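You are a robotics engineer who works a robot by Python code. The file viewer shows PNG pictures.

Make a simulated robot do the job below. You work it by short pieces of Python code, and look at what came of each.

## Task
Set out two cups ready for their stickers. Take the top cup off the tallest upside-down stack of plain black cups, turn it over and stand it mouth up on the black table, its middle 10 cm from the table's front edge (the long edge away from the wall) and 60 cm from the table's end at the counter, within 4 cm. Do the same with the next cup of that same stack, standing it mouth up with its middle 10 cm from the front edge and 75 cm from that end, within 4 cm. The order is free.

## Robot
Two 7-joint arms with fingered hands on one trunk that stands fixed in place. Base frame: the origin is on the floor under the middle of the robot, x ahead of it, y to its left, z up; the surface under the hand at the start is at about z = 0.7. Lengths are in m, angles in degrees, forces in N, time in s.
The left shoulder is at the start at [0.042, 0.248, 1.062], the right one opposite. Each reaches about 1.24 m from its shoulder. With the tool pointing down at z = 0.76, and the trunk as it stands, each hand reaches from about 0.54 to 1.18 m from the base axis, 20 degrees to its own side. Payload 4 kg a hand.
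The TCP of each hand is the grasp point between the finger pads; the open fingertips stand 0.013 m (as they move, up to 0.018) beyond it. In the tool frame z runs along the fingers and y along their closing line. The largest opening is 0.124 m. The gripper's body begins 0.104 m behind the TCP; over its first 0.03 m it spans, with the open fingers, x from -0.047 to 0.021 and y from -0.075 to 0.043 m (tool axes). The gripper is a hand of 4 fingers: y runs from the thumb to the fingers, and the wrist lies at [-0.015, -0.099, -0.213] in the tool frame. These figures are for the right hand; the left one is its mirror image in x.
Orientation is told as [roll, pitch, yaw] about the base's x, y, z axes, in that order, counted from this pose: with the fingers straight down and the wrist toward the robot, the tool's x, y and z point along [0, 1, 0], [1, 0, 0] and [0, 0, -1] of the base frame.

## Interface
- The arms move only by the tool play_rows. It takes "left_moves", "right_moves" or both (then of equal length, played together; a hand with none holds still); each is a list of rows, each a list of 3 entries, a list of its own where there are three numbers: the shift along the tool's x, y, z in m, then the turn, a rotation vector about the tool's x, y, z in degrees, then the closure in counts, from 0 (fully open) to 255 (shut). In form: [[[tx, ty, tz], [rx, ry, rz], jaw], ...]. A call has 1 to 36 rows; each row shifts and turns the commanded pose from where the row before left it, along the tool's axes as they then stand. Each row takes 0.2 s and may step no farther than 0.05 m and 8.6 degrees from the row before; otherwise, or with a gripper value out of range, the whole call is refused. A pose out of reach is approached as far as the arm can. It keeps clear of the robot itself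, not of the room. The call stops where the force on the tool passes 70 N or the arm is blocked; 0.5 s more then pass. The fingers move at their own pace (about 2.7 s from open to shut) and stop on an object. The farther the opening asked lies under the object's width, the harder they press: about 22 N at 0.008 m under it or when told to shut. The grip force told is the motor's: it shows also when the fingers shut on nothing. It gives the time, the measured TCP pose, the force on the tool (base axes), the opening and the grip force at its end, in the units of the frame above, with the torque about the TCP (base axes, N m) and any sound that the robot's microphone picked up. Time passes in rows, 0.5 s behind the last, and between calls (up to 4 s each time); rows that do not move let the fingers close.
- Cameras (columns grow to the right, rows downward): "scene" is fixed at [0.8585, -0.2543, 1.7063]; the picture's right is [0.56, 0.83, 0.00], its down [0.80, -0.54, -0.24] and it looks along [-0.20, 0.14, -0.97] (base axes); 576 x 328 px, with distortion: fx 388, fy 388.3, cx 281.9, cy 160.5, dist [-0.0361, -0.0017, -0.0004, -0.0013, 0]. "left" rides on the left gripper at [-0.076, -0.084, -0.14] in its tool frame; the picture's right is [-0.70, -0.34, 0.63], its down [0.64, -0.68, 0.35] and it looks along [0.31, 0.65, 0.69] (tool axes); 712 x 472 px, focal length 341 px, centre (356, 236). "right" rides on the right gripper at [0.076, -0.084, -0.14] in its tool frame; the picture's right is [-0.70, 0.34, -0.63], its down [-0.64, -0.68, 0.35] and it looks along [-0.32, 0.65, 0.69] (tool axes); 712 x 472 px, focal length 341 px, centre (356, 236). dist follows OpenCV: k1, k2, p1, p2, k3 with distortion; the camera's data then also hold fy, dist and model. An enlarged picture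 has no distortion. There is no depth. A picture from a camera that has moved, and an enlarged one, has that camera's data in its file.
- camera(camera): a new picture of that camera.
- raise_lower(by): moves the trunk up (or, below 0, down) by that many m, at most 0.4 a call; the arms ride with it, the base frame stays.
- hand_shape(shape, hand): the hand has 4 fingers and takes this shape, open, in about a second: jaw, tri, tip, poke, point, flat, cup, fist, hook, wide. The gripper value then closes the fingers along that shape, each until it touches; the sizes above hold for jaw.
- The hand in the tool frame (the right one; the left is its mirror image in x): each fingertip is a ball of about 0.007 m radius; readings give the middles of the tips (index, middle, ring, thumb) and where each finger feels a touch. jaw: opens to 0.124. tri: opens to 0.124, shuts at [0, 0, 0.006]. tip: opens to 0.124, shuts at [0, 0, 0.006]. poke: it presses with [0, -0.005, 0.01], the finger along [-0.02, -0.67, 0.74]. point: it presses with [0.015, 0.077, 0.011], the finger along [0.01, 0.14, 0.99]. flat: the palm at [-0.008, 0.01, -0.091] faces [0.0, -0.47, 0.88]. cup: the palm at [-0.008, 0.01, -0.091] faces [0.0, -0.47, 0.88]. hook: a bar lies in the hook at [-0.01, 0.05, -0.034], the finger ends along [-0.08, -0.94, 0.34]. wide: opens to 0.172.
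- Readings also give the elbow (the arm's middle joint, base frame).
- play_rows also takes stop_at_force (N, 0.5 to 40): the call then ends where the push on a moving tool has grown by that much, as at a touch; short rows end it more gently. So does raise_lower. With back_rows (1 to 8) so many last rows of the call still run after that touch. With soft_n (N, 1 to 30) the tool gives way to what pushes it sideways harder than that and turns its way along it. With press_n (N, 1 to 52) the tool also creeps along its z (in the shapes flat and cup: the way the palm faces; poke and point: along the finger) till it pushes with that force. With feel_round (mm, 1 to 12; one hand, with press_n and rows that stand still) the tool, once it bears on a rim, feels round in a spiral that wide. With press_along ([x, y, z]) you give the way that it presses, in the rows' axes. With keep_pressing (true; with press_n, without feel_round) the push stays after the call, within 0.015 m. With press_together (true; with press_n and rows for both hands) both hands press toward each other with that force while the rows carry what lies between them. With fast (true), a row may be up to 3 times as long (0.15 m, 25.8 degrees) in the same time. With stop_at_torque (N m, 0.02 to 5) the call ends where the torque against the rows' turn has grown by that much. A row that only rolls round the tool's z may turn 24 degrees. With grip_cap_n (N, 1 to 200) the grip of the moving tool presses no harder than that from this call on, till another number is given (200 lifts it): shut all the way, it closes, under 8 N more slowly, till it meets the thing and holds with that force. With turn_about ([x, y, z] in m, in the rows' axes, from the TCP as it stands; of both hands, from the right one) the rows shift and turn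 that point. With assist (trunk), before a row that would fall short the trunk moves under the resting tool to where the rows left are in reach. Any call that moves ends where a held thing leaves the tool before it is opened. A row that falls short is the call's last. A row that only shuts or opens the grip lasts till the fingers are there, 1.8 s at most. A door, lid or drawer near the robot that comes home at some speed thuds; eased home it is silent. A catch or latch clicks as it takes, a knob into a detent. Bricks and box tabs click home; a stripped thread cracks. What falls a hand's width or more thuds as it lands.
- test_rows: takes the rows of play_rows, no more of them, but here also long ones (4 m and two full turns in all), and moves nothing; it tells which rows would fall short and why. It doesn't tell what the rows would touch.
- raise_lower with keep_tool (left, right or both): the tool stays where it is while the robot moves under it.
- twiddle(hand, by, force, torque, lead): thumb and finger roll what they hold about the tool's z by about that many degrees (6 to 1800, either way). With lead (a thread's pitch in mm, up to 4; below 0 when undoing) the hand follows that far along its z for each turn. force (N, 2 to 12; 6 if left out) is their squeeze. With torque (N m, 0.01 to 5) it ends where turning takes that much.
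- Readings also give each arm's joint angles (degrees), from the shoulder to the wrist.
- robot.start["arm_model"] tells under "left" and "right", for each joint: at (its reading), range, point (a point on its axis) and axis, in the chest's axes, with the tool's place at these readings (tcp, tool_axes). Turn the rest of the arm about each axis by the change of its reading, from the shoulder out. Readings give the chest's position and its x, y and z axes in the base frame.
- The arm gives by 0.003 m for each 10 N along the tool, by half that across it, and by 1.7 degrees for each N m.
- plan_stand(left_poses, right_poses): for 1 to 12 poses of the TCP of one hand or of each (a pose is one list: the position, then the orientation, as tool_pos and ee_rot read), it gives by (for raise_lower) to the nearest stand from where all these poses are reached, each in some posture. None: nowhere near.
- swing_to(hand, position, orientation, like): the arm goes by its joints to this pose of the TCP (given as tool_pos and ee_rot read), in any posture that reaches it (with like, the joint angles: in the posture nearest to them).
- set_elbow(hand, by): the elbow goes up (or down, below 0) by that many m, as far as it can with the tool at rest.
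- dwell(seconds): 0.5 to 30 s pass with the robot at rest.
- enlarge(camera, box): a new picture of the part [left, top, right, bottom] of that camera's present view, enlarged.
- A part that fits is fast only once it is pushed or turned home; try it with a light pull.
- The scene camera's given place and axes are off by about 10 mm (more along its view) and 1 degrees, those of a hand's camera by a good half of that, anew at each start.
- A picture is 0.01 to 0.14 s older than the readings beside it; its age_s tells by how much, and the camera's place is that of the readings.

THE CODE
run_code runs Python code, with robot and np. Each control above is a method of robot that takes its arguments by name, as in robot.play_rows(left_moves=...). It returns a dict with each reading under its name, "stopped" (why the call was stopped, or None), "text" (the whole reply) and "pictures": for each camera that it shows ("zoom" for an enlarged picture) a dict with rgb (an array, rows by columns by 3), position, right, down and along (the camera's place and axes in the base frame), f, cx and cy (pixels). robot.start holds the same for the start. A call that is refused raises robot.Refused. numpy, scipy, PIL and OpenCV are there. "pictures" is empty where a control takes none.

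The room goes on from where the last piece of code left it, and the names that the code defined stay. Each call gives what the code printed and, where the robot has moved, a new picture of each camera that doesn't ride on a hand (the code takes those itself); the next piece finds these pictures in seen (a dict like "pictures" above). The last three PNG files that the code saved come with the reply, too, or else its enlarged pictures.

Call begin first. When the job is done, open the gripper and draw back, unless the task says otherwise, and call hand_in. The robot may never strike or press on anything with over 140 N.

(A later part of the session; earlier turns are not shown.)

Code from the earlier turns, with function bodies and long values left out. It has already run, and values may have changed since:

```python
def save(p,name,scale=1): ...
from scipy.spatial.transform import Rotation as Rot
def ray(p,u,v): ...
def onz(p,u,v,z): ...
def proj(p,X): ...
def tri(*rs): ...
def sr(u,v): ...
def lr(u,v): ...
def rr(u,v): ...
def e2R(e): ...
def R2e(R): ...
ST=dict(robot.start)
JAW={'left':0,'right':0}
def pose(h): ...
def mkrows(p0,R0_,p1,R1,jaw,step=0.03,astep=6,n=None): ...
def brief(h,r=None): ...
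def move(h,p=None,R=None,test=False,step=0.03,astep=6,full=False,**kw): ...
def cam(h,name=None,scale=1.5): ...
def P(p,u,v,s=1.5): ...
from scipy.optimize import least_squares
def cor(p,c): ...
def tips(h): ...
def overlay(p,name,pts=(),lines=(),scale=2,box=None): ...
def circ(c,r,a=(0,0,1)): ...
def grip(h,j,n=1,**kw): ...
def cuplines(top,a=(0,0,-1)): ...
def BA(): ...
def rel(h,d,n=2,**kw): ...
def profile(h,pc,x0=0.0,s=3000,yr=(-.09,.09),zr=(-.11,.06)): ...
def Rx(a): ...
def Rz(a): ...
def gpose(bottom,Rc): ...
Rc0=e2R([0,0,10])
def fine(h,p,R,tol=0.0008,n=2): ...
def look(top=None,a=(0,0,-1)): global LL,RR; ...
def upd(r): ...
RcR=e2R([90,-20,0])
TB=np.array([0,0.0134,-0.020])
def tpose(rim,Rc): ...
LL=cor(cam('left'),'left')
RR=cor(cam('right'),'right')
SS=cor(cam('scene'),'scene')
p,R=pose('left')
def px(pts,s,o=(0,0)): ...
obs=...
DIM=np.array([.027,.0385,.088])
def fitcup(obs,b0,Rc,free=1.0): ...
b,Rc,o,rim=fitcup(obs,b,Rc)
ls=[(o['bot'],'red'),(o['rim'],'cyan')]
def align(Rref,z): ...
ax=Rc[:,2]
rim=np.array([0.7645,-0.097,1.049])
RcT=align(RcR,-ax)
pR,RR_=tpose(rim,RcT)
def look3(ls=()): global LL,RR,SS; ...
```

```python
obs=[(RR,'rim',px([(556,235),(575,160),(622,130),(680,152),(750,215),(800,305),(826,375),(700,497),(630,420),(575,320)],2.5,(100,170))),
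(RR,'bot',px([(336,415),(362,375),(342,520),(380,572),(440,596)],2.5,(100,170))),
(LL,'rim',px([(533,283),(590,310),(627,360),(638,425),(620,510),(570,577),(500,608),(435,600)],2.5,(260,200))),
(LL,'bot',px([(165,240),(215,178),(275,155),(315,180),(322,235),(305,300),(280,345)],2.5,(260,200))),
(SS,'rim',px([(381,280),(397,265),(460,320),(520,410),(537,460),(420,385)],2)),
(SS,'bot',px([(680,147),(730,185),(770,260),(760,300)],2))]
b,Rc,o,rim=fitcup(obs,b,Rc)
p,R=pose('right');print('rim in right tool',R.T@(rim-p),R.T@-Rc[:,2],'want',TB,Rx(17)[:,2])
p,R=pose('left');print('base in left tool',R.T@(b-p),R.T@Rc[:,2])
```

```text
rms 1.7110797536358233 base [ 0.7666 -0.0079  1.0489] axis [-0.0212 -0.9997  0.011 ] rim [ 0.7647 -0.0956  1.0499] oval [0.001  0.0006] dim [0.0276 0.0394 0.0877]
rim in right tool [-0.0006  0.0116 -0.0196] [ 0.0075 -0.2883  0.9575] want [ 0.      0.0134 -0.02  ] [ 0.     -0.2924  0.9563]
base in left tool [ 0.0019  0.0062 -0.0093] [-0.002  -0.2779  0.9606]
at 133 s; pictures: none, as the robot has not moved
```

```python
p,R=pose('right');rel('right',R@np.array([0,-0.0018,0.0005]),2)
p,R=pose('right');print('rim in right tool',R.T@(rim-p))
grip('right',255,grip_cap_n=2.5);grip('right',255,5);brief('right');brief('left');print(ST.get('right_touch'),ST['right_fingertips'],ST.get('left_touch'))
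look3([(o['bot'],'red'),(o['rim'],'cyan')])
```

```text
right stop: None pos [0.7581, -0.073, 1.0456] rot [95.0, -19.6, -18.8] F [0.0, -0.9, -0.2] T [0.0, 0.01, 0.01] w 0.0969 gf 0.0 q [36.2, 13.1, -9.2, 119.3, 47.3, -37.9, 63.7] elb [0.3052, -0.3608, 0.6275]
rim in right tool [ 0.0012  0.0142 -0.0193]
right stop: None pos [0.7582, -0.0731, 1.0457] rot [95.0, -19.6, -18.9] F [-0.4, -0.2, 0.5] T [0.0, -0.02, -0.02] w 0.0819 gf 2.4 q [36.2, 13.1, -9.2, 119.3, 47.3, -37.9, 63.7] elb [0.3054, -0.3604, 0.6276]
left stop: None pos [0.7638, -0.0185, 1.0519] rot [-84.7, 19.5, 15.7] F [-1.4, -0.3, -0.2] T [-0.01, 0.01, 0.0] w 0.0604 gf 3.0 q [75.3, 41.1, -57.0, 118.2, 41.2, -48.5, 141.0] elb [0.4268, 0.5674, 0.9133]
[[0.0077, 0.0403, 0.0004], [-0.0078, 0.0398, 0.003], None, [0.0026, -0.0226, -0.0277]] [[0.0085, 0.0446, 0.0047], [-0.0084, 0.0464, 0.0052], [-0.0233, -0.009, -0.0719], [-0.0002, -0.0492, 0.0059]] [[-0.0065, 0.0311, 0.0033], [0.0081, 0.033, 0.0039], None, [-0.0015, -0.0171, -0.0143]]
at 137 s; pictures: scene, a.png, b.png, c.png
```

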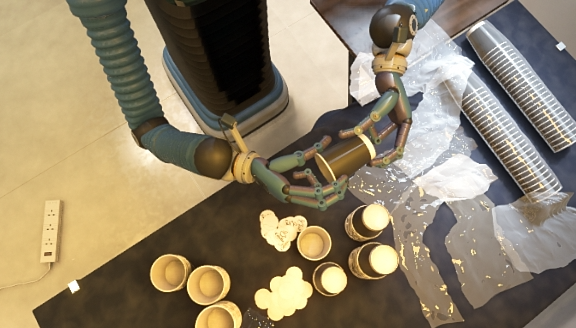

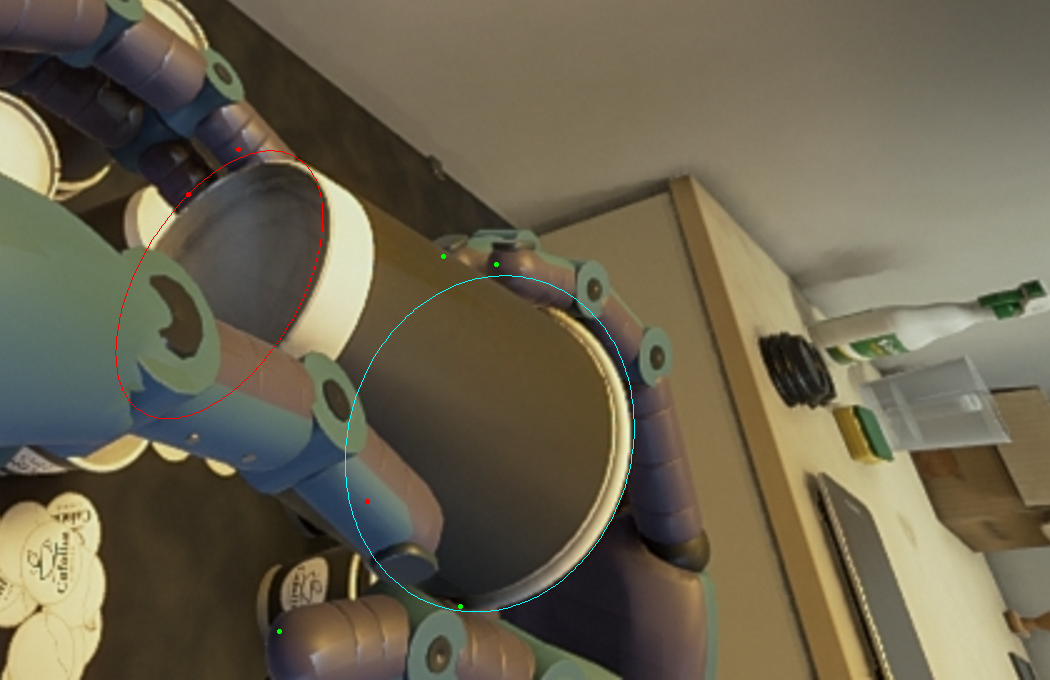

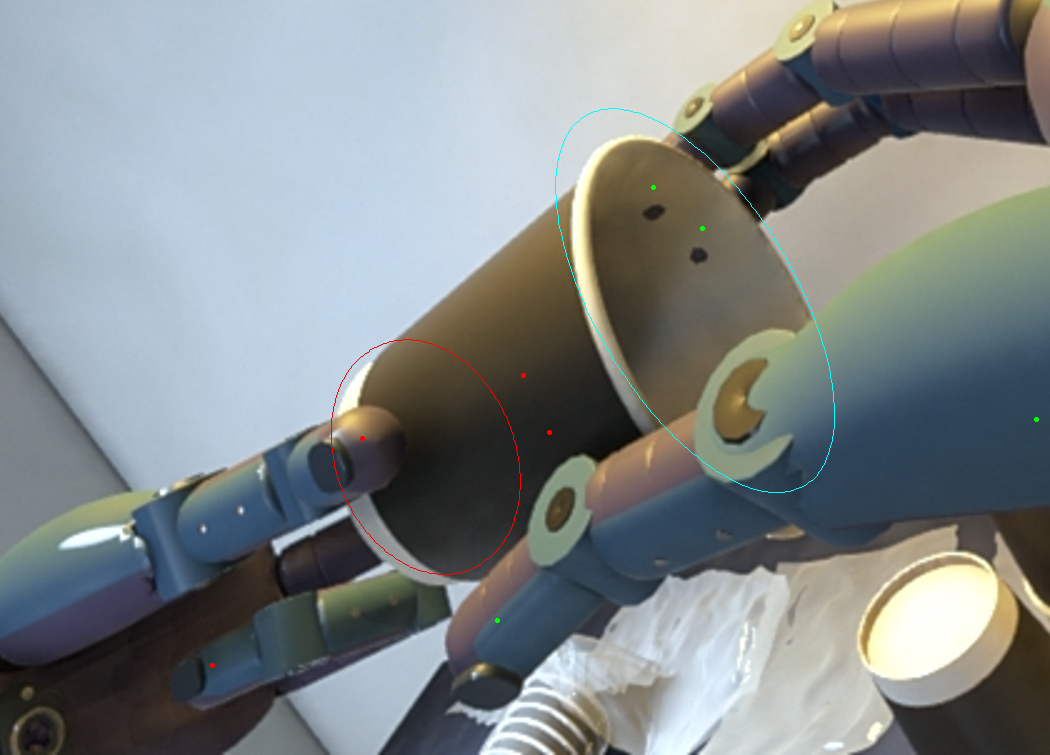

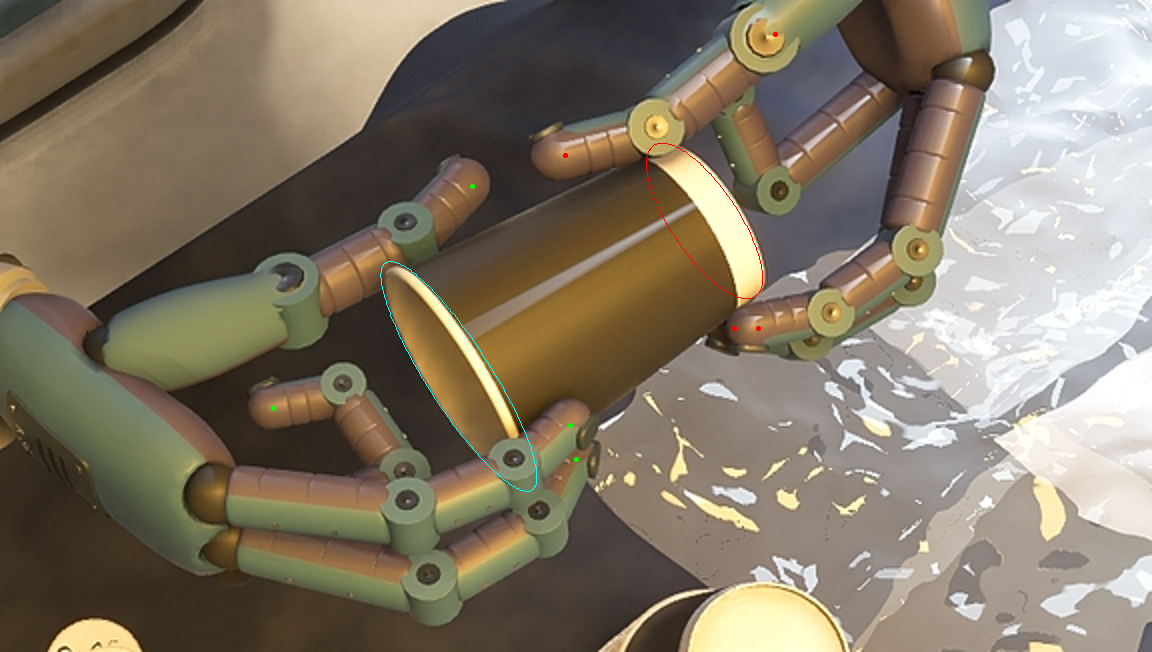

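```python
grip('left',100,2);grip('left',40);brief('left');print(ST.get('left_touch'),ST.get('right_touch'),ST['right_gripper_width'])
rel('left',[0,0.07,0],6);brief('right');print(ST.get('right_touch'))
look3([(o['bot'],'red'),(o['rim'],'cyan')])
```

```text
left stop: None pos [0.7644, -0.0227, 1.0528] rot [-84.7, 19.5, 15.7] F [0.2, 0.5, 0.5] T [-0.01, 0.05, 0.02] w 0.1044 gf 0.1 q [75.2, 40.9, -57.0, 118.2, 41.0, -48.5, 141.0] elb [0.4264, 0.5645, 0.9116]
None [[0.0067, 0.0406, -0.0014], [-0.009, 0.041, 0.0032], None, [0.0036, -0.0248, -0.0284]] 0.0815
left stop: None pos [0.763, 0.0492, 1.052] rot [-84.7, 19.5, 15.7] F [0.6, -0.6, -0.6] T [0.02, 0.02, -0.01] w 0.1044 gf 0.1 q [74.7, 48.8, -56.0, 119.1, 47.9, -43.4, 136.7] elb [0.3852, 0.6192, 0.9302]
right stop: None pos [0.7577, -0.0718, 1.0472] rot [95.0, -19.6, -18.8] F [0.7, -0.6, -0.2] T [-0.03, 0.0, 0.02] w 0.0815 gf 2.7 q [36.2, 13.1, -9.2, 119.3, 47.3, -37.9, 63.8] elb [0.3054, -0.3604, 0.6276]
[[0.0072, 0.0408, -0.0001], [-0.0081, 0.0415, 0.0036], None, [0.0024, -0.0242, -0.0292]]
at 142 s; pictures: scene, a.png, b.png, c.png
```

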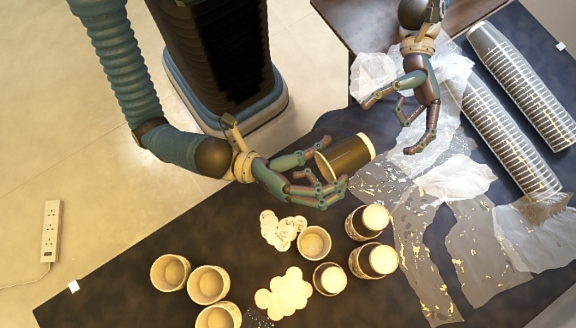

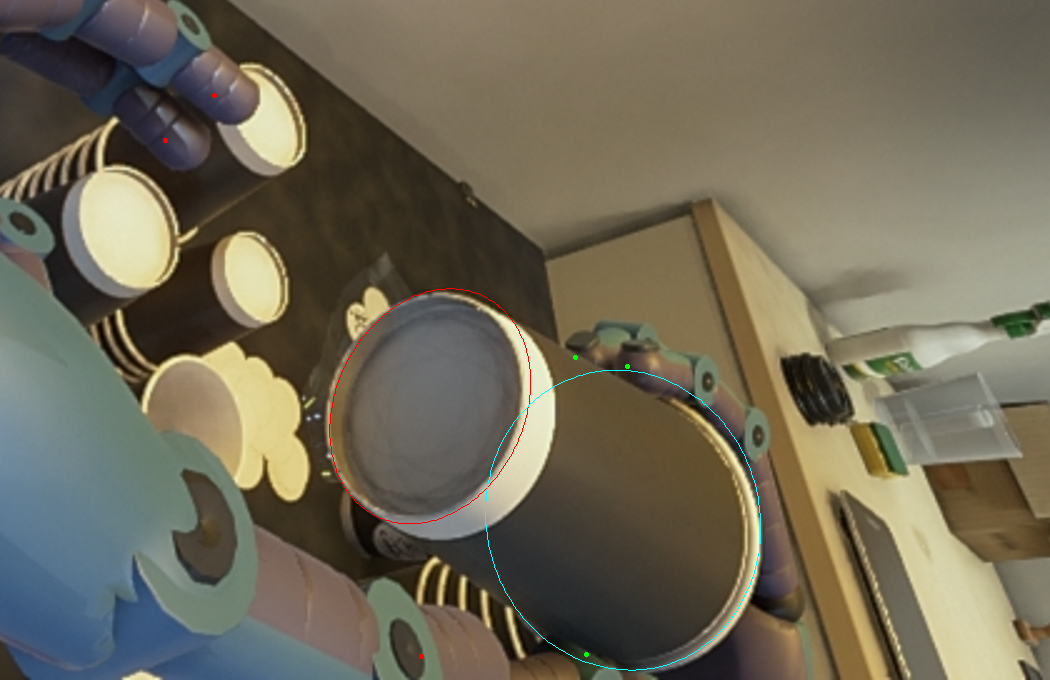

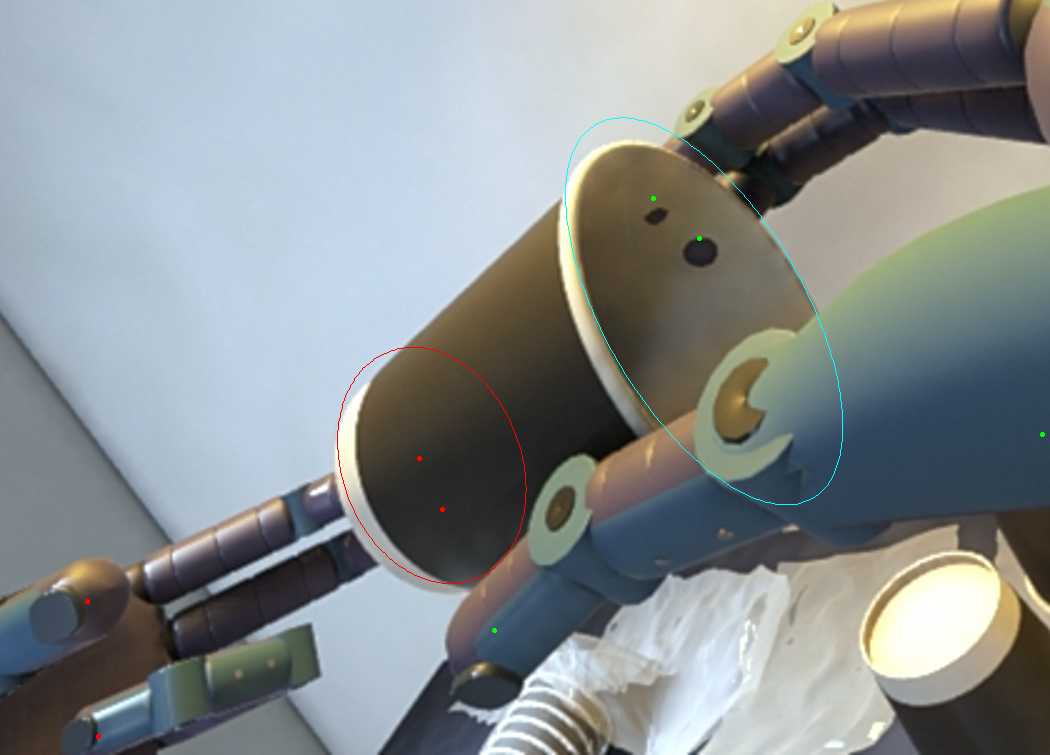

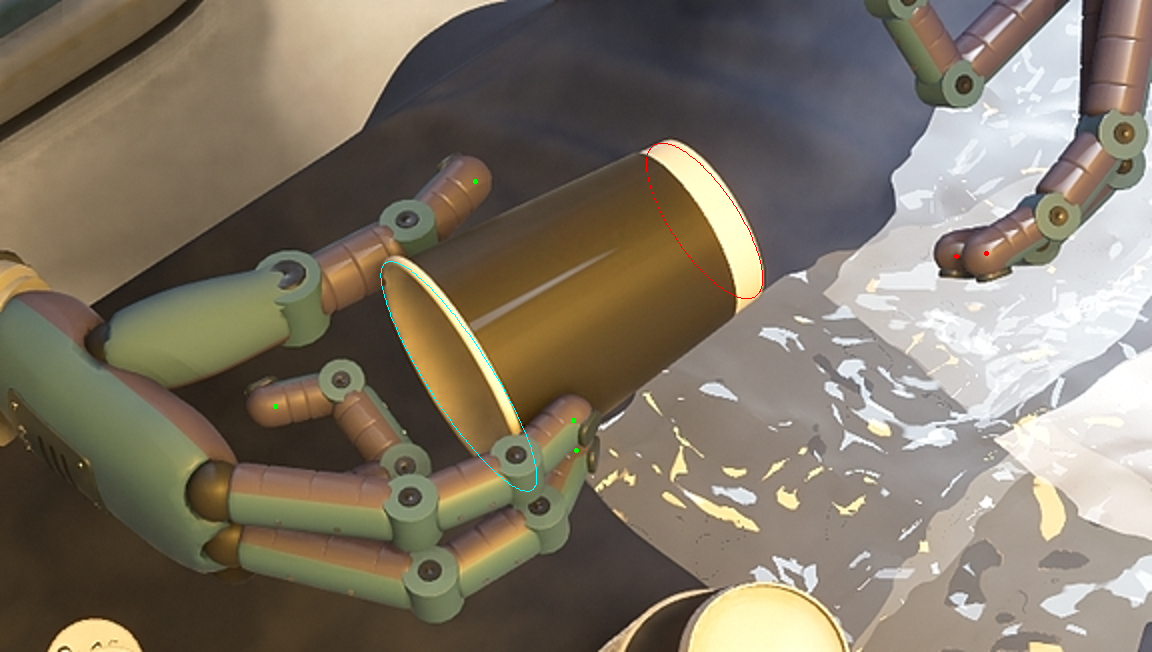

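```python
def staged(h,p1,R1,ks=(1/3,1/2,1),minelb=None,**kw):
    kw.setdefault('step',0.02);kw.setdefault('astep',5)
    for k in ks:
        p0,R0_=pose(h);Rm=R0_@Rot.from_rotvec(Rot.from_matrix(R0_.T@R1).as_rotvec()*k).as_matrix()
        r=move(h,p0+(np.array(p1)-p0)*k,Rm,**kw)
        if r['stopped']: return r
        if minelb and ST[h+'_elbow'][2]<minelb: upd(robot.set_elbow(hand=h,by=0.06));brief(h)
CB=TB+Rx(17)[:,2]*0.088+np.array([0,-0.003,0])  # cup's base centre in right tool
def ppose(base,yaw,ax=None):
    Rt=e2R([0,0,yaw])@Rx(-17)
    if ax is not None:
        Rt=Rot.align_vectors([[0,0,-1]],[Rt@ax])[0].as_matrix()@Rt
    return np.array(base)-Rt@CB,Rt
# choose a viewing pose for the left hand
def campred(h,p,R):
    sg=1 if h=='right' else -1
    return dict(position=p+R@np.array([sg*.076,-.084,-.14]),right=R@np.array([-.7,sg*.34,-sg*.63]),down=R@np.array([-sg*.64,-.68,.35]),along=R@np.array([-sg*.315,.65,.69]),f=341.,cx=356.,cy=236.)
for pp,e in(([.70,.14,1.0],[-30,0,-40]),([.70,.14,1.0],[-20,0,-50]),([.72,.14,1.0],[-30,10,-50])):
    print(proj(campred('left',np.array(pp),e2R(e)),np.array([[.7,-.088,.705],[.7,-.088,.79],[.69,-.245,.705],[.69,-.245,.79]])).ravel())
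move('left',[.70,.14,1.0],e2R([-30,0,-40]),test=True)
T2=np.array([0.699,-0.088,0.704])
p1,R1_=ppose(T2+[0,0,.2],15);move('right',p1,R1_,test=True)
```

```text
[474.1339 275.4021 478.4649 240.2279 510.1815 204.5814 518.4461 165.3173]
[477.4019 244.6475 471.8912 209.7188 496.5835 166.0797 494.2433 125.8313]
[444.4112 235.645  450.1218 203.5997 468.1937 160.401  476.5375 121.8107]
every row is in reach
left fingertips at the last pose, as now bent (base frame): [[0.739, 0.095, 1.0], [0.749, 0.106, 0.992], [0.727, 0.188, 1.047], [0.653, 0.177, 0.997]]
every row is in reach
right fingertips at the last pose, as now bent (base frame): [[0.736, -0.07, 0.977], [0.74, -0.086, 0.977], [0.672, -0.12, 1.036], [0.65, -0.101, 0.949]]
at 142 s; pictures: scene
```

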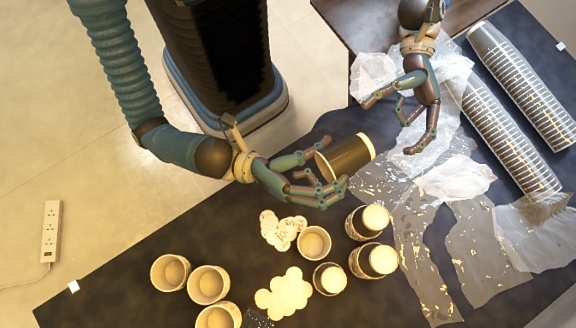

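```python
staged('left',[.70,.16,1.02],e2R([-30,0,-40]),minelb=0.88)
staged('right',p1,R1_,astep=4)
print(ST.get('right_touch'))
p1,R1_=ppose(T2+[0,0,.05],15);move('right',p1,R1_,step=0.015);print(ST.get('right_touch'))
def zoomat(h,X,w=120):
    pc=cor(cam(h),h);u,v=proj(pc,X)[0];H,W=pc['rgb'].shape[:2];hh=w*H/W
    l=int(np.clip(u-w,0,W-2*w));t=int(np.clip(v-hh,0,H-2*hh))
    return cor(robot.enlarge(camera=h,box=[l,t,int(l+2*w),int(t+2*hh)])['pictures']['zoom'],h)
def lookR():
    global LL,RR,SS
    p,R=pose('right');base=p+R@CB;a=-R@Rx(17)[:,2]
    ls=cuplines(base,a)
    LL=zoomat('left',base+a*.04,90);RR=cor(cam('right'),'right')
    overlay(LL,'a.png',[(tips('right'),'lime')],ls,1.5);overlay(RR,'b.png',[(tips('right'),'lime')],ls,2.5,[100,170,520,472]);print('base',base,a)
lookR()
```

```text
left stop: None pos [0.7415, 0.0857, 1.0412] rot [-68.6, 7.0, -0.8] F [0.6, -0.4, 0.2] T [-0.03, -0.02, -0.01] w 0.1044 gf 0.2 q [84.0, 54.8, -64.2, 113.4, 83.3, -37.0, 86.6] elb [0.3601, 0.6559, 0.9931]
left stop: None pos [0.722, 0.1224, 1.0306] rot [-50.0, 0.1, -19.7] F [-0.2, -0.2, 1.2] T [0.01, 0.0, 0.0] w 0.1044 gf 0.1 q [86.5, 54.1, -62.3, 107.5, 103.4, -51.7, 46.4] elb [0.3693, 0.6493, 1.0073]
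left stop: None pos [0.6996, 0.1599, 1.0204] rot [-29.8, 0.0, -40.0] F [-1.3, 1.0, -0.1] T [0.01, -0.02, 0.02] w 0.1044 gf 0.1 q [89.9, 52.0, -61.8, 104.5, 106.7, -68.7, 21.3] elb [0.3853, 0.6368, 1.0273]
right stop: None pos [0.7371, -0.0782, 1.0205] rot [63.4, -25.0, -7.6] F [-1.0, 0.2, 0.0] T [-0.02, 0.0, 0.0] w 0.0815 gf 2.9 q [43.6, 25.0, -15.6, 123.4, 43.9, -56.4, 59.6] elb [0.341, -0.4591, 0.6908]
right stop: None pos [0.7152, -0.0823, 0.9926] rot [30.7, -24.1, 4.9] F [-0.1, -0.5, 0.4] T [0.0, 0.03, 0.02] w 0.0815 gf 2.4 q [54.8, 31.7, -26.6, 125.9, 40.5, -76.1, 53.4] elb [0.3891, -0.5083, 0.7727]
right stop: None pos [0.6955, -0.0906, 0.9726] rot [0.1, -16.8, 14.9] F [-0.4, -0.2, -0.7] T [0.01, -0.02, -0.01] w 0.0815 gf 2.8 q [67.2, 32.5, -40.4, 126.3, 36.5, -96.2, 44.7] elb [0.4411, -0.5089, 0.8487]
[[0.007, 0.0403, -0.0009], [-0.0075, 0.0415, 0.0025], None, [0.0028, -0.024, -0.0289]]
right stop: None pos [0.6958, -0.0893, 0.8181] rot [-0.1, -17.0, 15.1] F [-0.9, 0.9, -0.6] T [-0.02, 0.01, 0.03] w 0.0815 gf 2.4 q [53.8, 35.8, -45.7, 126.7, 24.4, -83.9, 45.6] elb [0.3691, -0.5292, 0.7716]
[[0.007, 0.0412, 0.0], [-0.008, 0.0413, 0.0024], None, [0.0031, -0.0241, -0.0285]]
base [ 0.6998 -0.0883  0.7523] [-0.0004  0.0016  1.    ]
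at 156 s; pictures: scene, a.png, b.png
```

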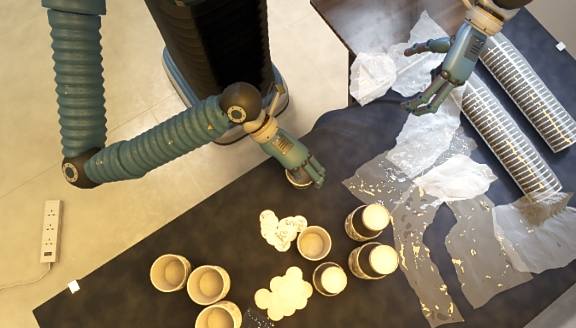

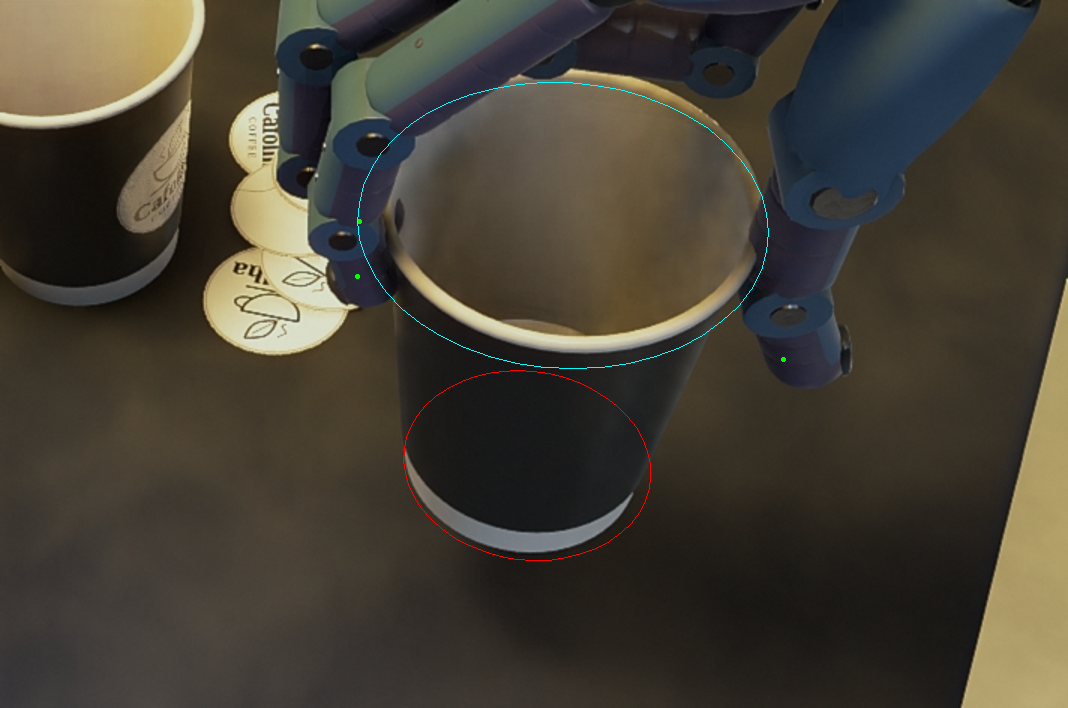

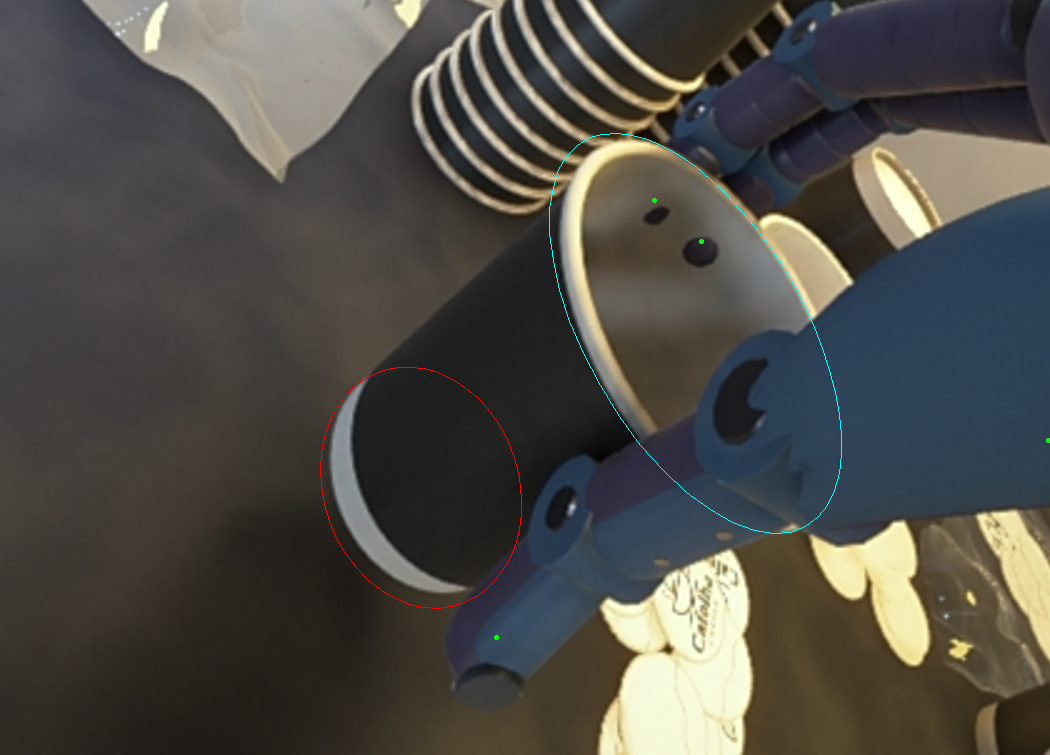

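```python
def setdown(T,yaw,zmin=-0.010):
    p1,R1_=ppose(T+[0,0,.008],yaw);move('right',p1,R1_,step=0.008,stop_at_force=2.5)
    upd(robot.dwell(seconds=1.5));f0=ST['right_mean force'][2] if 'right_mean force' in ST else ST['right_ft_force'][2];print('f0',f0)
    for i in range(12):
        p,R=pose('right')
        if (p+R@CB)[2]<T[2]+zmin: print('limit');break
        upd(robot.play_rows(right_moves=[[(R.T@np.array([0,0,-0.0015])).tolist(),[0,0,0],255]]))
        upd(robot.dwell(seconds=1));f=ST['right_mean force'] if 'right_mean force' in ST else ST['right_ft_force']
        p,R=pose('right');print('base z %.4f'%(p+R@CB)[2],f,ST['right_gripper_width'],ST.get('right_touch'))
        if f[2]-f0>0.5: print('touch');break
setdown(T2,15)
lookR()
```

```text
right stop: None pos [0.694, -0.088, 0.7797] rot [-0.2, -17.1, 15.1] F [-0.8, -0.5, -0.2] T [0.01, -0.02, -0.02] w 0.0815 gf 2.5 q [50.7, 36.6, -47.3, 125.9, 21.2, -80.3, 46.3] elb [0.3493, -0.5386, 0.7559]
f0 0.07
base z 0.7122 [0.24, 0.13, 0.01] 0.0815 [[0.0074, 0.0403, 0.0003], [-0.0073, 0.0418, 0.0038], None, [0.0025, -0.0231, -0.0292]]
base z 0.7101 [-0.2, 0.23, 0.12] 0.0815 [[0.0073, 0.0413, 0.0006], [-0.0078, 0.0406, 0.0022], None, [0.0038, -0.0236, -0.0292]]
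base z 0.7093 [-0.34, 0.15, -0.01] 0.0815 [[0.0066, 0.0417, -0.0006], [-0.008, 0.0407, 0.0032], None, [0.0029, -0.0239, -0.0292]]
base z 0.7073 [0.12, 0.01, 0.02] 0.0815 [[0.0068, 0.041, -0.0005], [-0.0079, 0.0417, 0.0031], None, [0.0027, -0.0245, -0.0287]]
base z 0.7066 [-0.13, 0.14, 0.15] 0.0815 [[0.0072, 0.0412, 0.0001], [-0.0079, 0.0404, 0.0031], None, [0.0036, -0.0238, -0.0289]]
base z 0.7052 [0.13, -0.14, 0.39] 0.0815 [[0.0062, 0.041, 0.0004], [-0.0079, 0.0406, 0.0031], None, [0.0025, -0.0241, -0.0287]]
base z 0.7019 [0.58, -0.06, 0.81] 0.0815 [[0.0068, 0.0413, 0.0], [-0.0083, 0.0413, 0.0039], None, [0.0023, -0.0242, -0.0285]]
touch
base [ 0.7001 -0.0856  0.7019] [-0.0013  0.0048  1.    ]
at 171 s; pictures: scene, a.png, b.png
```

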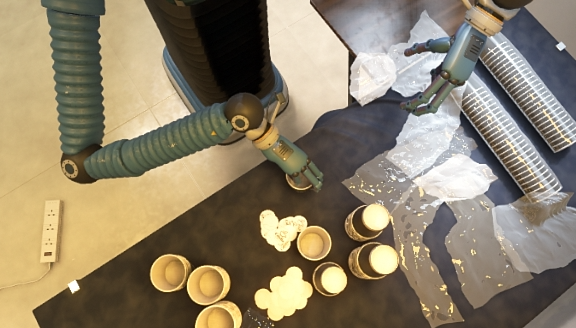

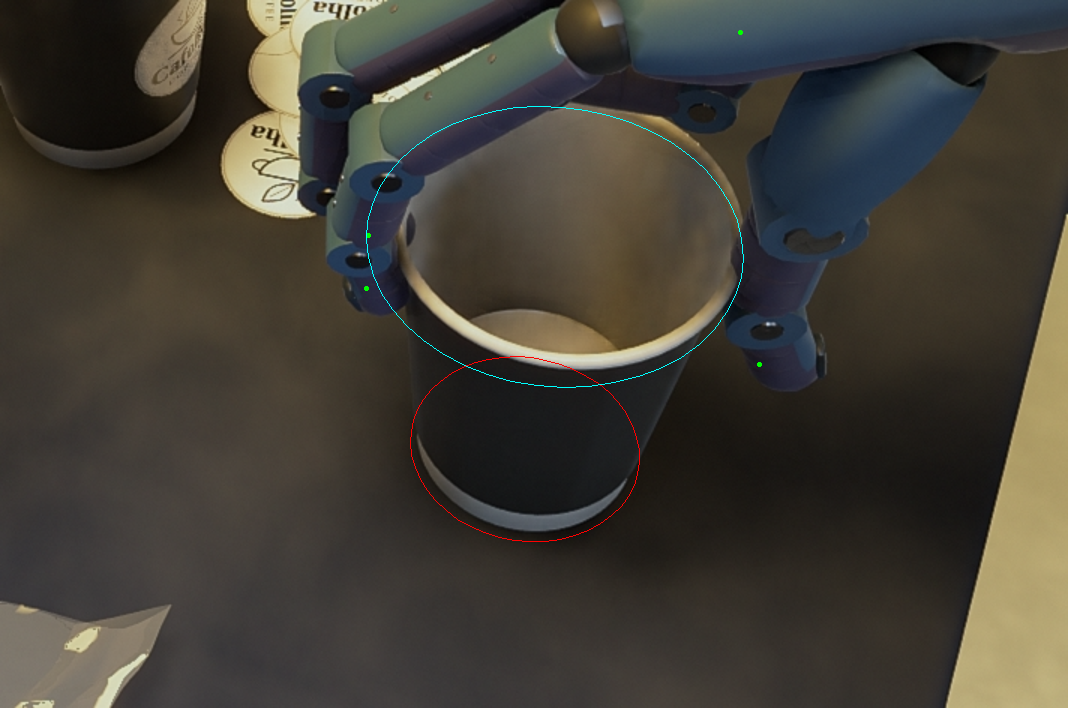

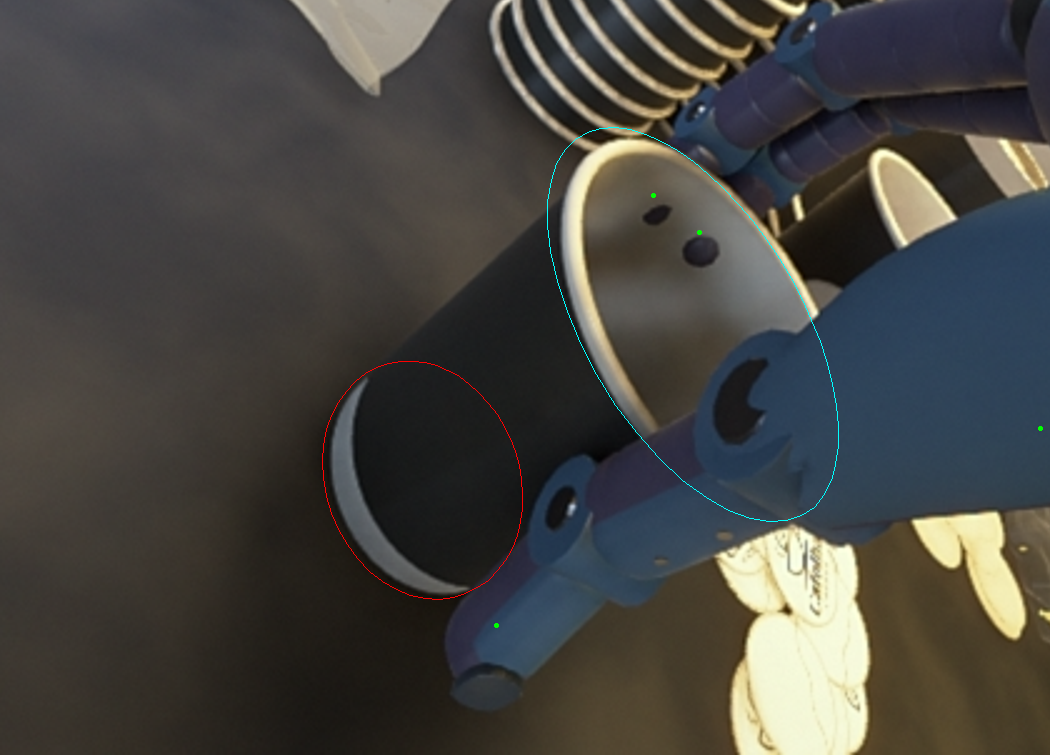

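```python
grip('right',70,3);print(ST['right_gripper_width'],ST.get('right_touch'))
grip('right',15);grip('right',15,2);print(ST['right_gripper_width'],ST.get('right_touch'))
r=rel('right',[0,0,0.03],4,stop_at_force=3);print(ST.get('right_touch'))
r=rel('right',[0,0,0.09],5)
ls=cuplines([0.700,-0.086,0.705],(0,0,1))
LL=zoomat('left',[0.7,-0.086,0.75],90);RR=cor(cam('right'),'right')
overlay(LL,'a.png',[],ls,1.5);overlay(RR,'b.png',[],ls,1.5)
```

```text
0.0897 None
0.1141 None
right stop: None pos [0.6961, -0.0881, 0.7986] rot [-0.2, -17.2, 15.1] F [0.2, -0.1, 0.7] T [-0.02, -0.02, -0.01] w 0.1141 gf 0.1 q [52.1, 36.0, -46.3, 126.3, 22.8, -82.2, 45.8] elb [0.3582, -0.5355, 0.7601]
None
right stop: None pos [0.6947, -0.0885, 0.8904] rot [-0.2, -17.1, 15.0] F [0.2, 0.8, -0.3] T [0.02, 0.0, 0.02] w 0.1141 gf 0.2 q [59.8, 34.5, -43.5, 127.3, 30.0, -89.7, 45.2] elb [0.4019, -0.5201, 0.8052]
at 177 s; pictures: scene, a.png, b.png
```

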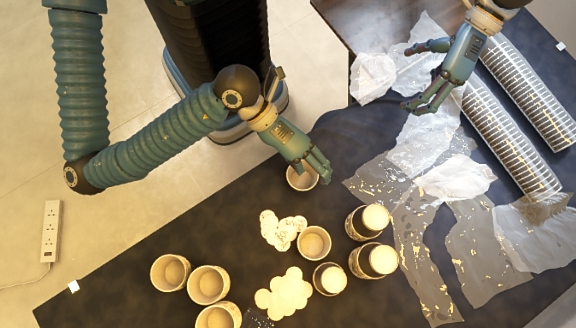

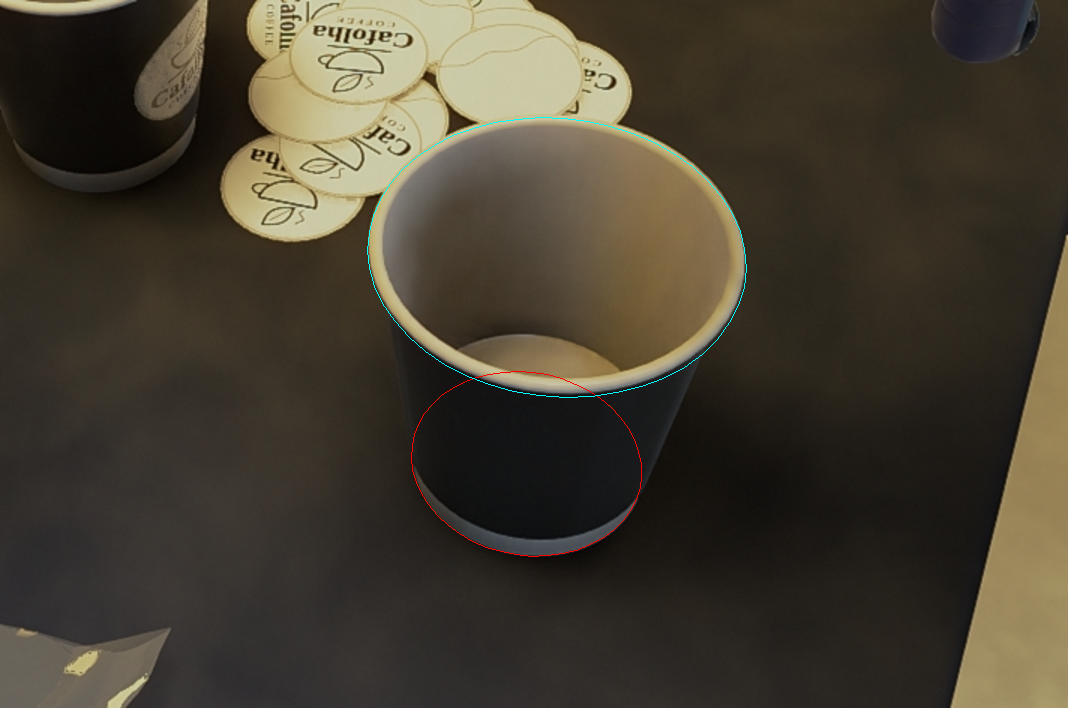

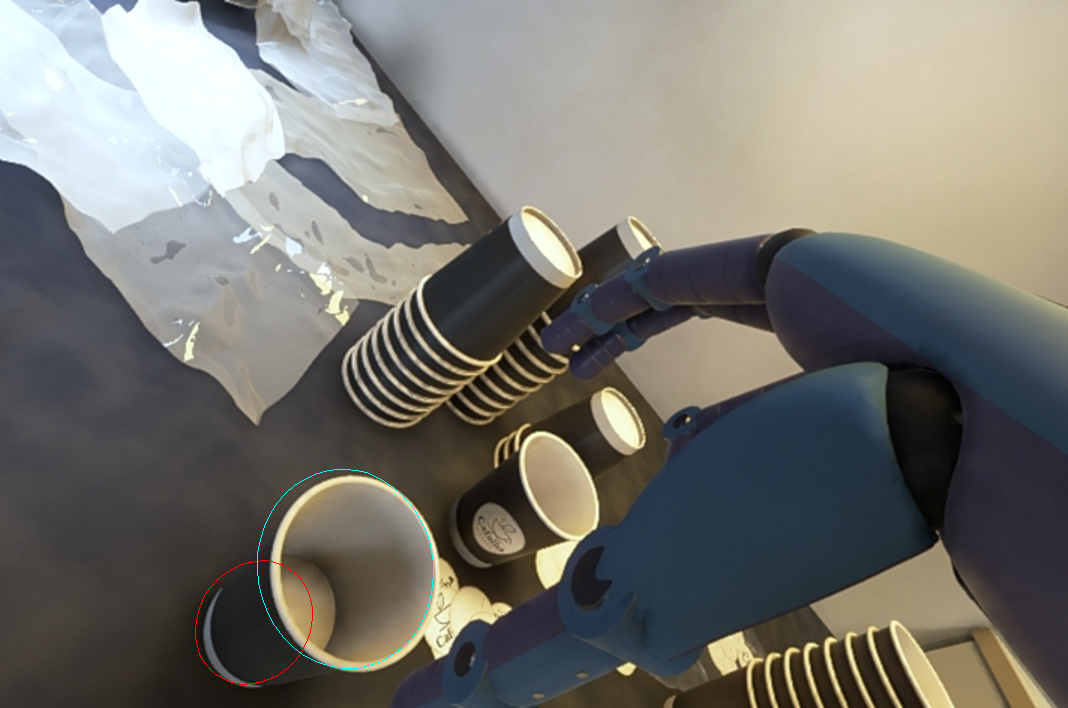

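```python
move('right',[0.70,-0.16,1.02]);move('right',[0.76,-0.30,1.02],e2R([0,-15,30]))
At2=np.array([0.9645,-0.0747,0.921])
p,Rt=gpose(At2+[0,0,0.11],Rc0)
move('left',p,Rt,test=True)
staged('left',p,Rt,step=0.03,astep=6)
p,Rt=gpose(At2+[0,0,0.06],Rc0);move('left',p,Rt,step=0.015)
print(JAW,ST['left_gripper_width'])
look(At2)
```

```text
right stop: None pos [0.7017, -0.1611, 1.0183] rot [-0.1, -17.1, 15.1] F [0.0, -0.1, -0.1] T [-0.01, 0.0, -0.01] w 0.1141 gf 0.0 q [68.8, 38.4, -34.5, 125.6, 44.4, -95.2, 40.5] elb [0.4228, -0.5523, 0.8788]
right stop: None pos [0.7601, -0.2993, 1.0194] rot [0.3, -15.2, 30.1] F [0.5, 0.1, 0.4] T [0.04, -0.01, 0.0] w 0.1141 gf 0.1 q [64.1, 48.1, -24.6, 112.0, 66.3, -81.1, 12.2] elb [0.3567, -0.6224, 0.8831]
every row is in reach
left fingertips at the last pose, as now bent (base frame): [[1.015, -0.074, 1.022], [1.012, -0.057, 1.022], [0.926, -0.057, 1.074], [0.901, -0.086, 0.993]]
left stop: None pos [0.7853, 0.0821, 1.0186] rot [-18.6, -2.0, -22.5] F [-0.7, 0.0, -0.4] T [0.03, -0.01, 0.02] w 0.1044 gf 0.0 q [97.6, 42.4, -70.7, 101.7, 81.7, -66.8, 43.7] elb [0.4507, 0.5757, 1.0651]
left stop: None pos [0.8708, 0.0027, 1.015] rot [-8.7, -7.0, -5.9] F [0.4, -0.5, -0.9] T [-0.01, -0.02, 0.01] w 0.1044 gf 0.0 q [102.7, 29.0, -78.0, 92.6, 60.5, -73.3, 61.8] elb [0.5133, 0.4679, 1.0999]
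left stop: None pos [0.9562, -0.075, 1.009] rot [0.3, -14.9, 9.7] F [-0.6, 0.4, -0.3] T [0.02, -0.02, 0.01] w 0.1044 gf 0.0 q [105.9, 12.4, -85.8, 75.0, 45.5, -81.4, 73.6] elb [0.5531, 0.3251, 1.1321]
left stop: None pos [0.9586, -0.0771, 0.9615] rot [-0.2, -15.2, 10.3] F [-0.4, -0.7, 0.4] T [0.01, 0.0, 0.01] w 0.1044 gf 0.0 q [102.7, 12.6, -86.5, 76.2, 42.1, -80.5, 76.3] elb [0.5543, 0.3257, 1.1024]
{'left': 40, 'right': 15} 0.1044
at 188 s; pictures: scene, a.png, b.png
```

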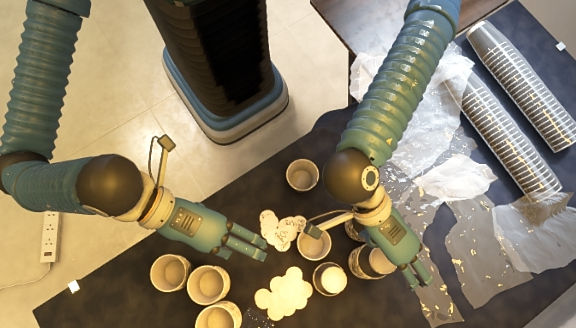

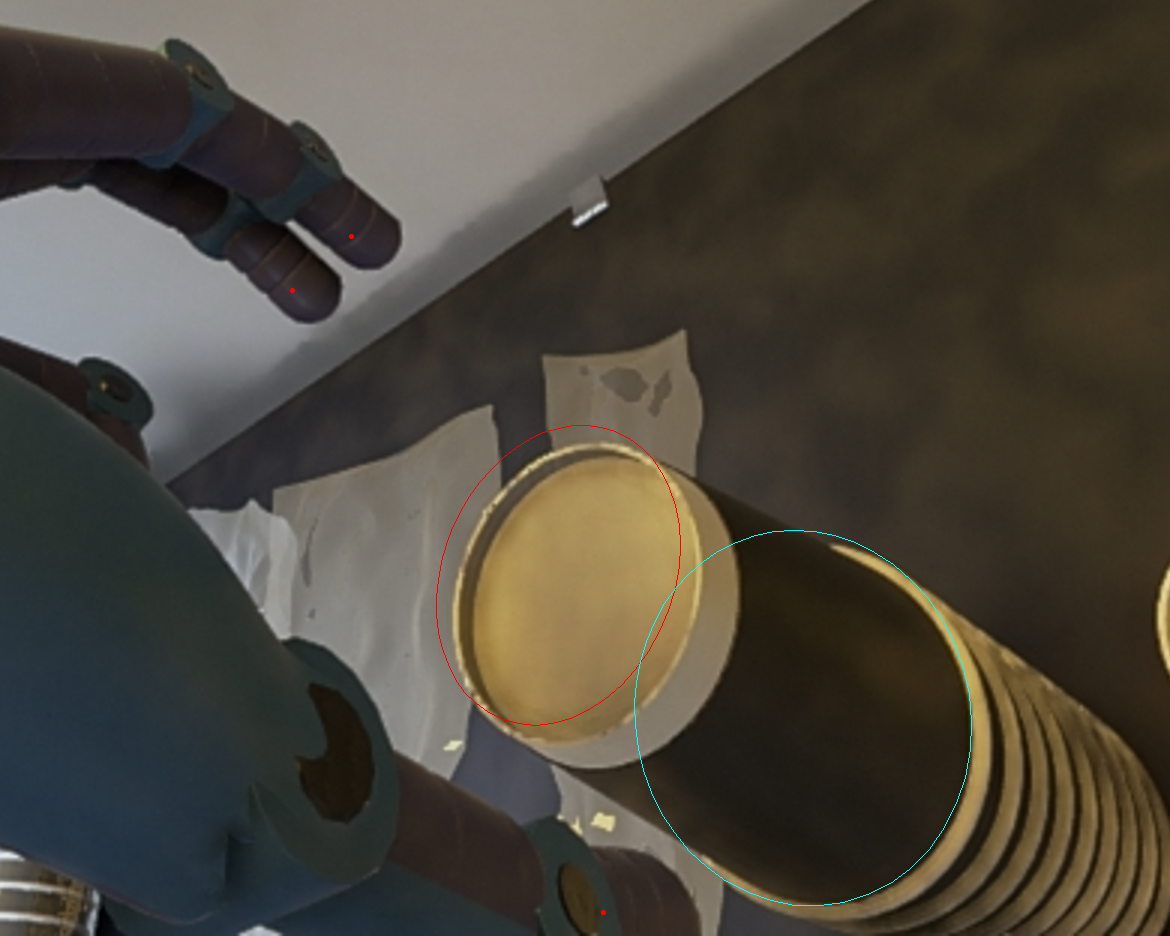

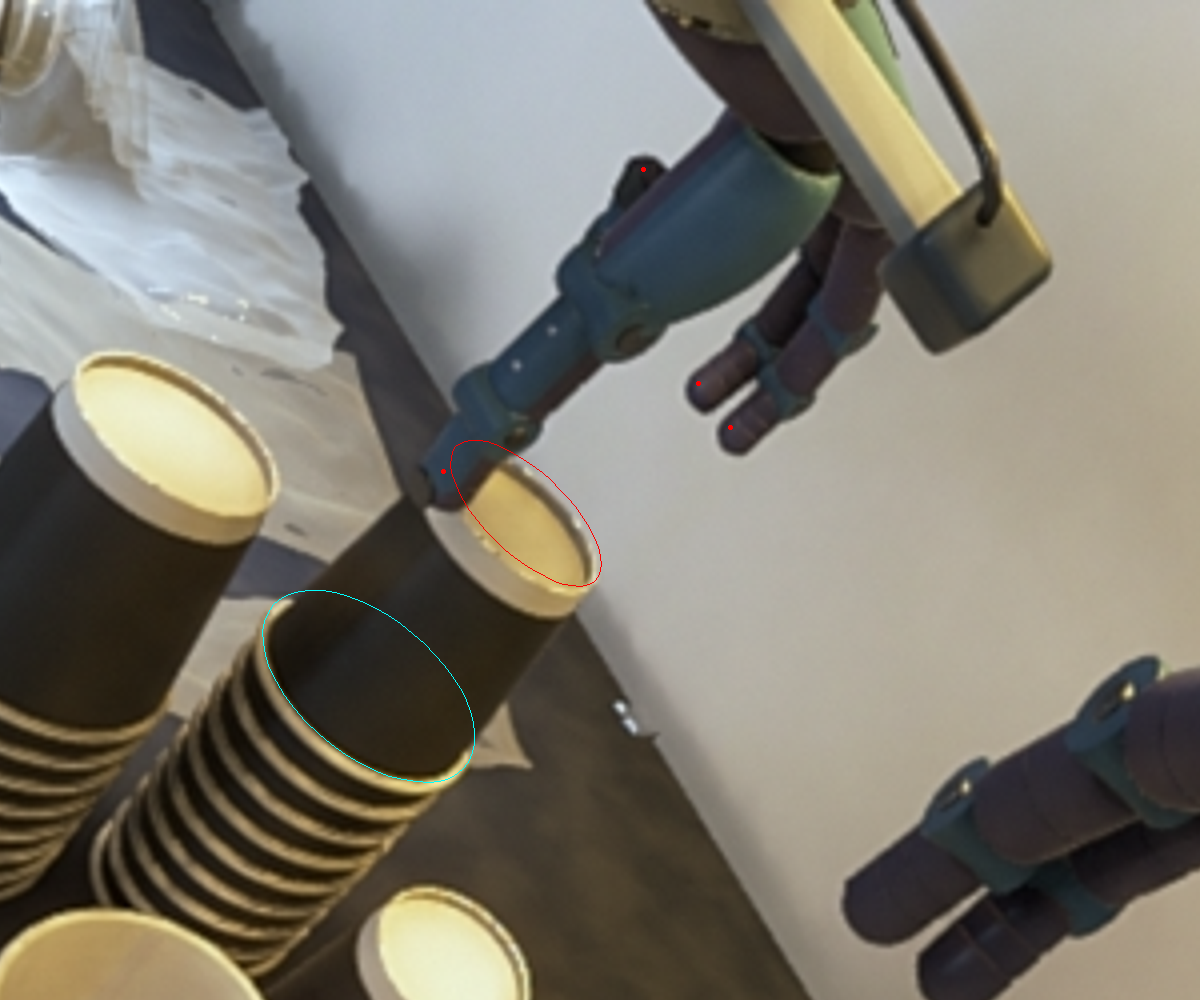

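```python
DIM=np.array([.0277,.0395,.088])
obs=[(LL,'bot',px([(453,625),(480,515),(540,460),(603,442),(670,475),(702,560),(680,660),(625,725),(550,746),(480,710)],3,(230,160))),
(LL,'rim',px([(835,544),(920,585),(975,660),(991,740),(965,830),(900,895),(810,919),(740,895)],3,(230,160))),
(RR,'bot',px([(520,462),(570,510),(593,565),(580,592),(530,582),(480,543)],4,(150,0))),
(RR,'rim',px([(285,598),(262,635),(290,710),(350,768),(420,793),(462,775)],4,(150,0)))]
b,Rc,o,rim=fitcup(obs,At2,Rc0,free=.3)
```

```text
rms 0.4138463337986796 base [ 0.9594 -0.0779  0.921 ] axis [ 0.018   0.0121 -0.9998] rim [ 0.9609 -0.0768  0.8331] oval [0.0001 0.0011] dim [0.0274 0.0396 0.0879]
at 188 s; pictures: none, as the robot has not moved
```

```python
At2=np.array([0.9595,-0.0777,0.921])
GB=np.array([0,0.0118,-0.0195])
p,Rt=gpose(At2+[0,0,0.045],Rc0);move('left',p,Rt,step=0.01)
p,Rt=gpose(At2,Rc0);move('left',p,Rt,step=0.01,stop_at_force=3);fine('left',p,Rt,tol=0.0012)
grip('left',82,grip_cap_n=3.5);grip('left',82,2);brief('left');print(ST.get('left_touch'))
p,R=pose('left');print(R.T@(At2-p))
look(At2)
```

```text
left stop: None pos [0.9517, -0.0789, 0.9437] rot [0.0, -15.2, 9.8] F [0.5, -0.1, -0.5] T [0.03, -0.02, -0.03] w 0.1044 gf 0.1 q [102.3, 13.1, -87.7, 77.5, 41.8, -79.9, 77.4] elb [0.5584, 0.3312, 1.0969]
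left stop: None pos [0.9539, -0.0777, 0.8991] rot [0.6, -14.9, 10.2] F [0.5, -0.3, -0.5] T [0.0, -0.01, -0.02] w 0.1044 gf 0.1 q [100.3, 12.9, -89.3, 77.2, 40.3, -79.0, 79.2] elb [0.5558, 0.3272, 1.0789]
err [ 0.0003 -0.0001  0.0008]
left stop: None pos [0.9535, -0.0789, 0.8999] rot [-0.2, -14.7, 9.8] F [0.2, 0.5, -0.1] T [0.0, 0.01, 0.0] w 0.0826 gf 0.1 q [100.2, 13.2, -89.0, 77.7, 40.3, -78.4, 79.3] elb [0.5566, 0.3313, 1.0734]
None
[ 0.0001  0.0113 -0.0189]
at 194 s; pictures: scene, a.png, b.png
```

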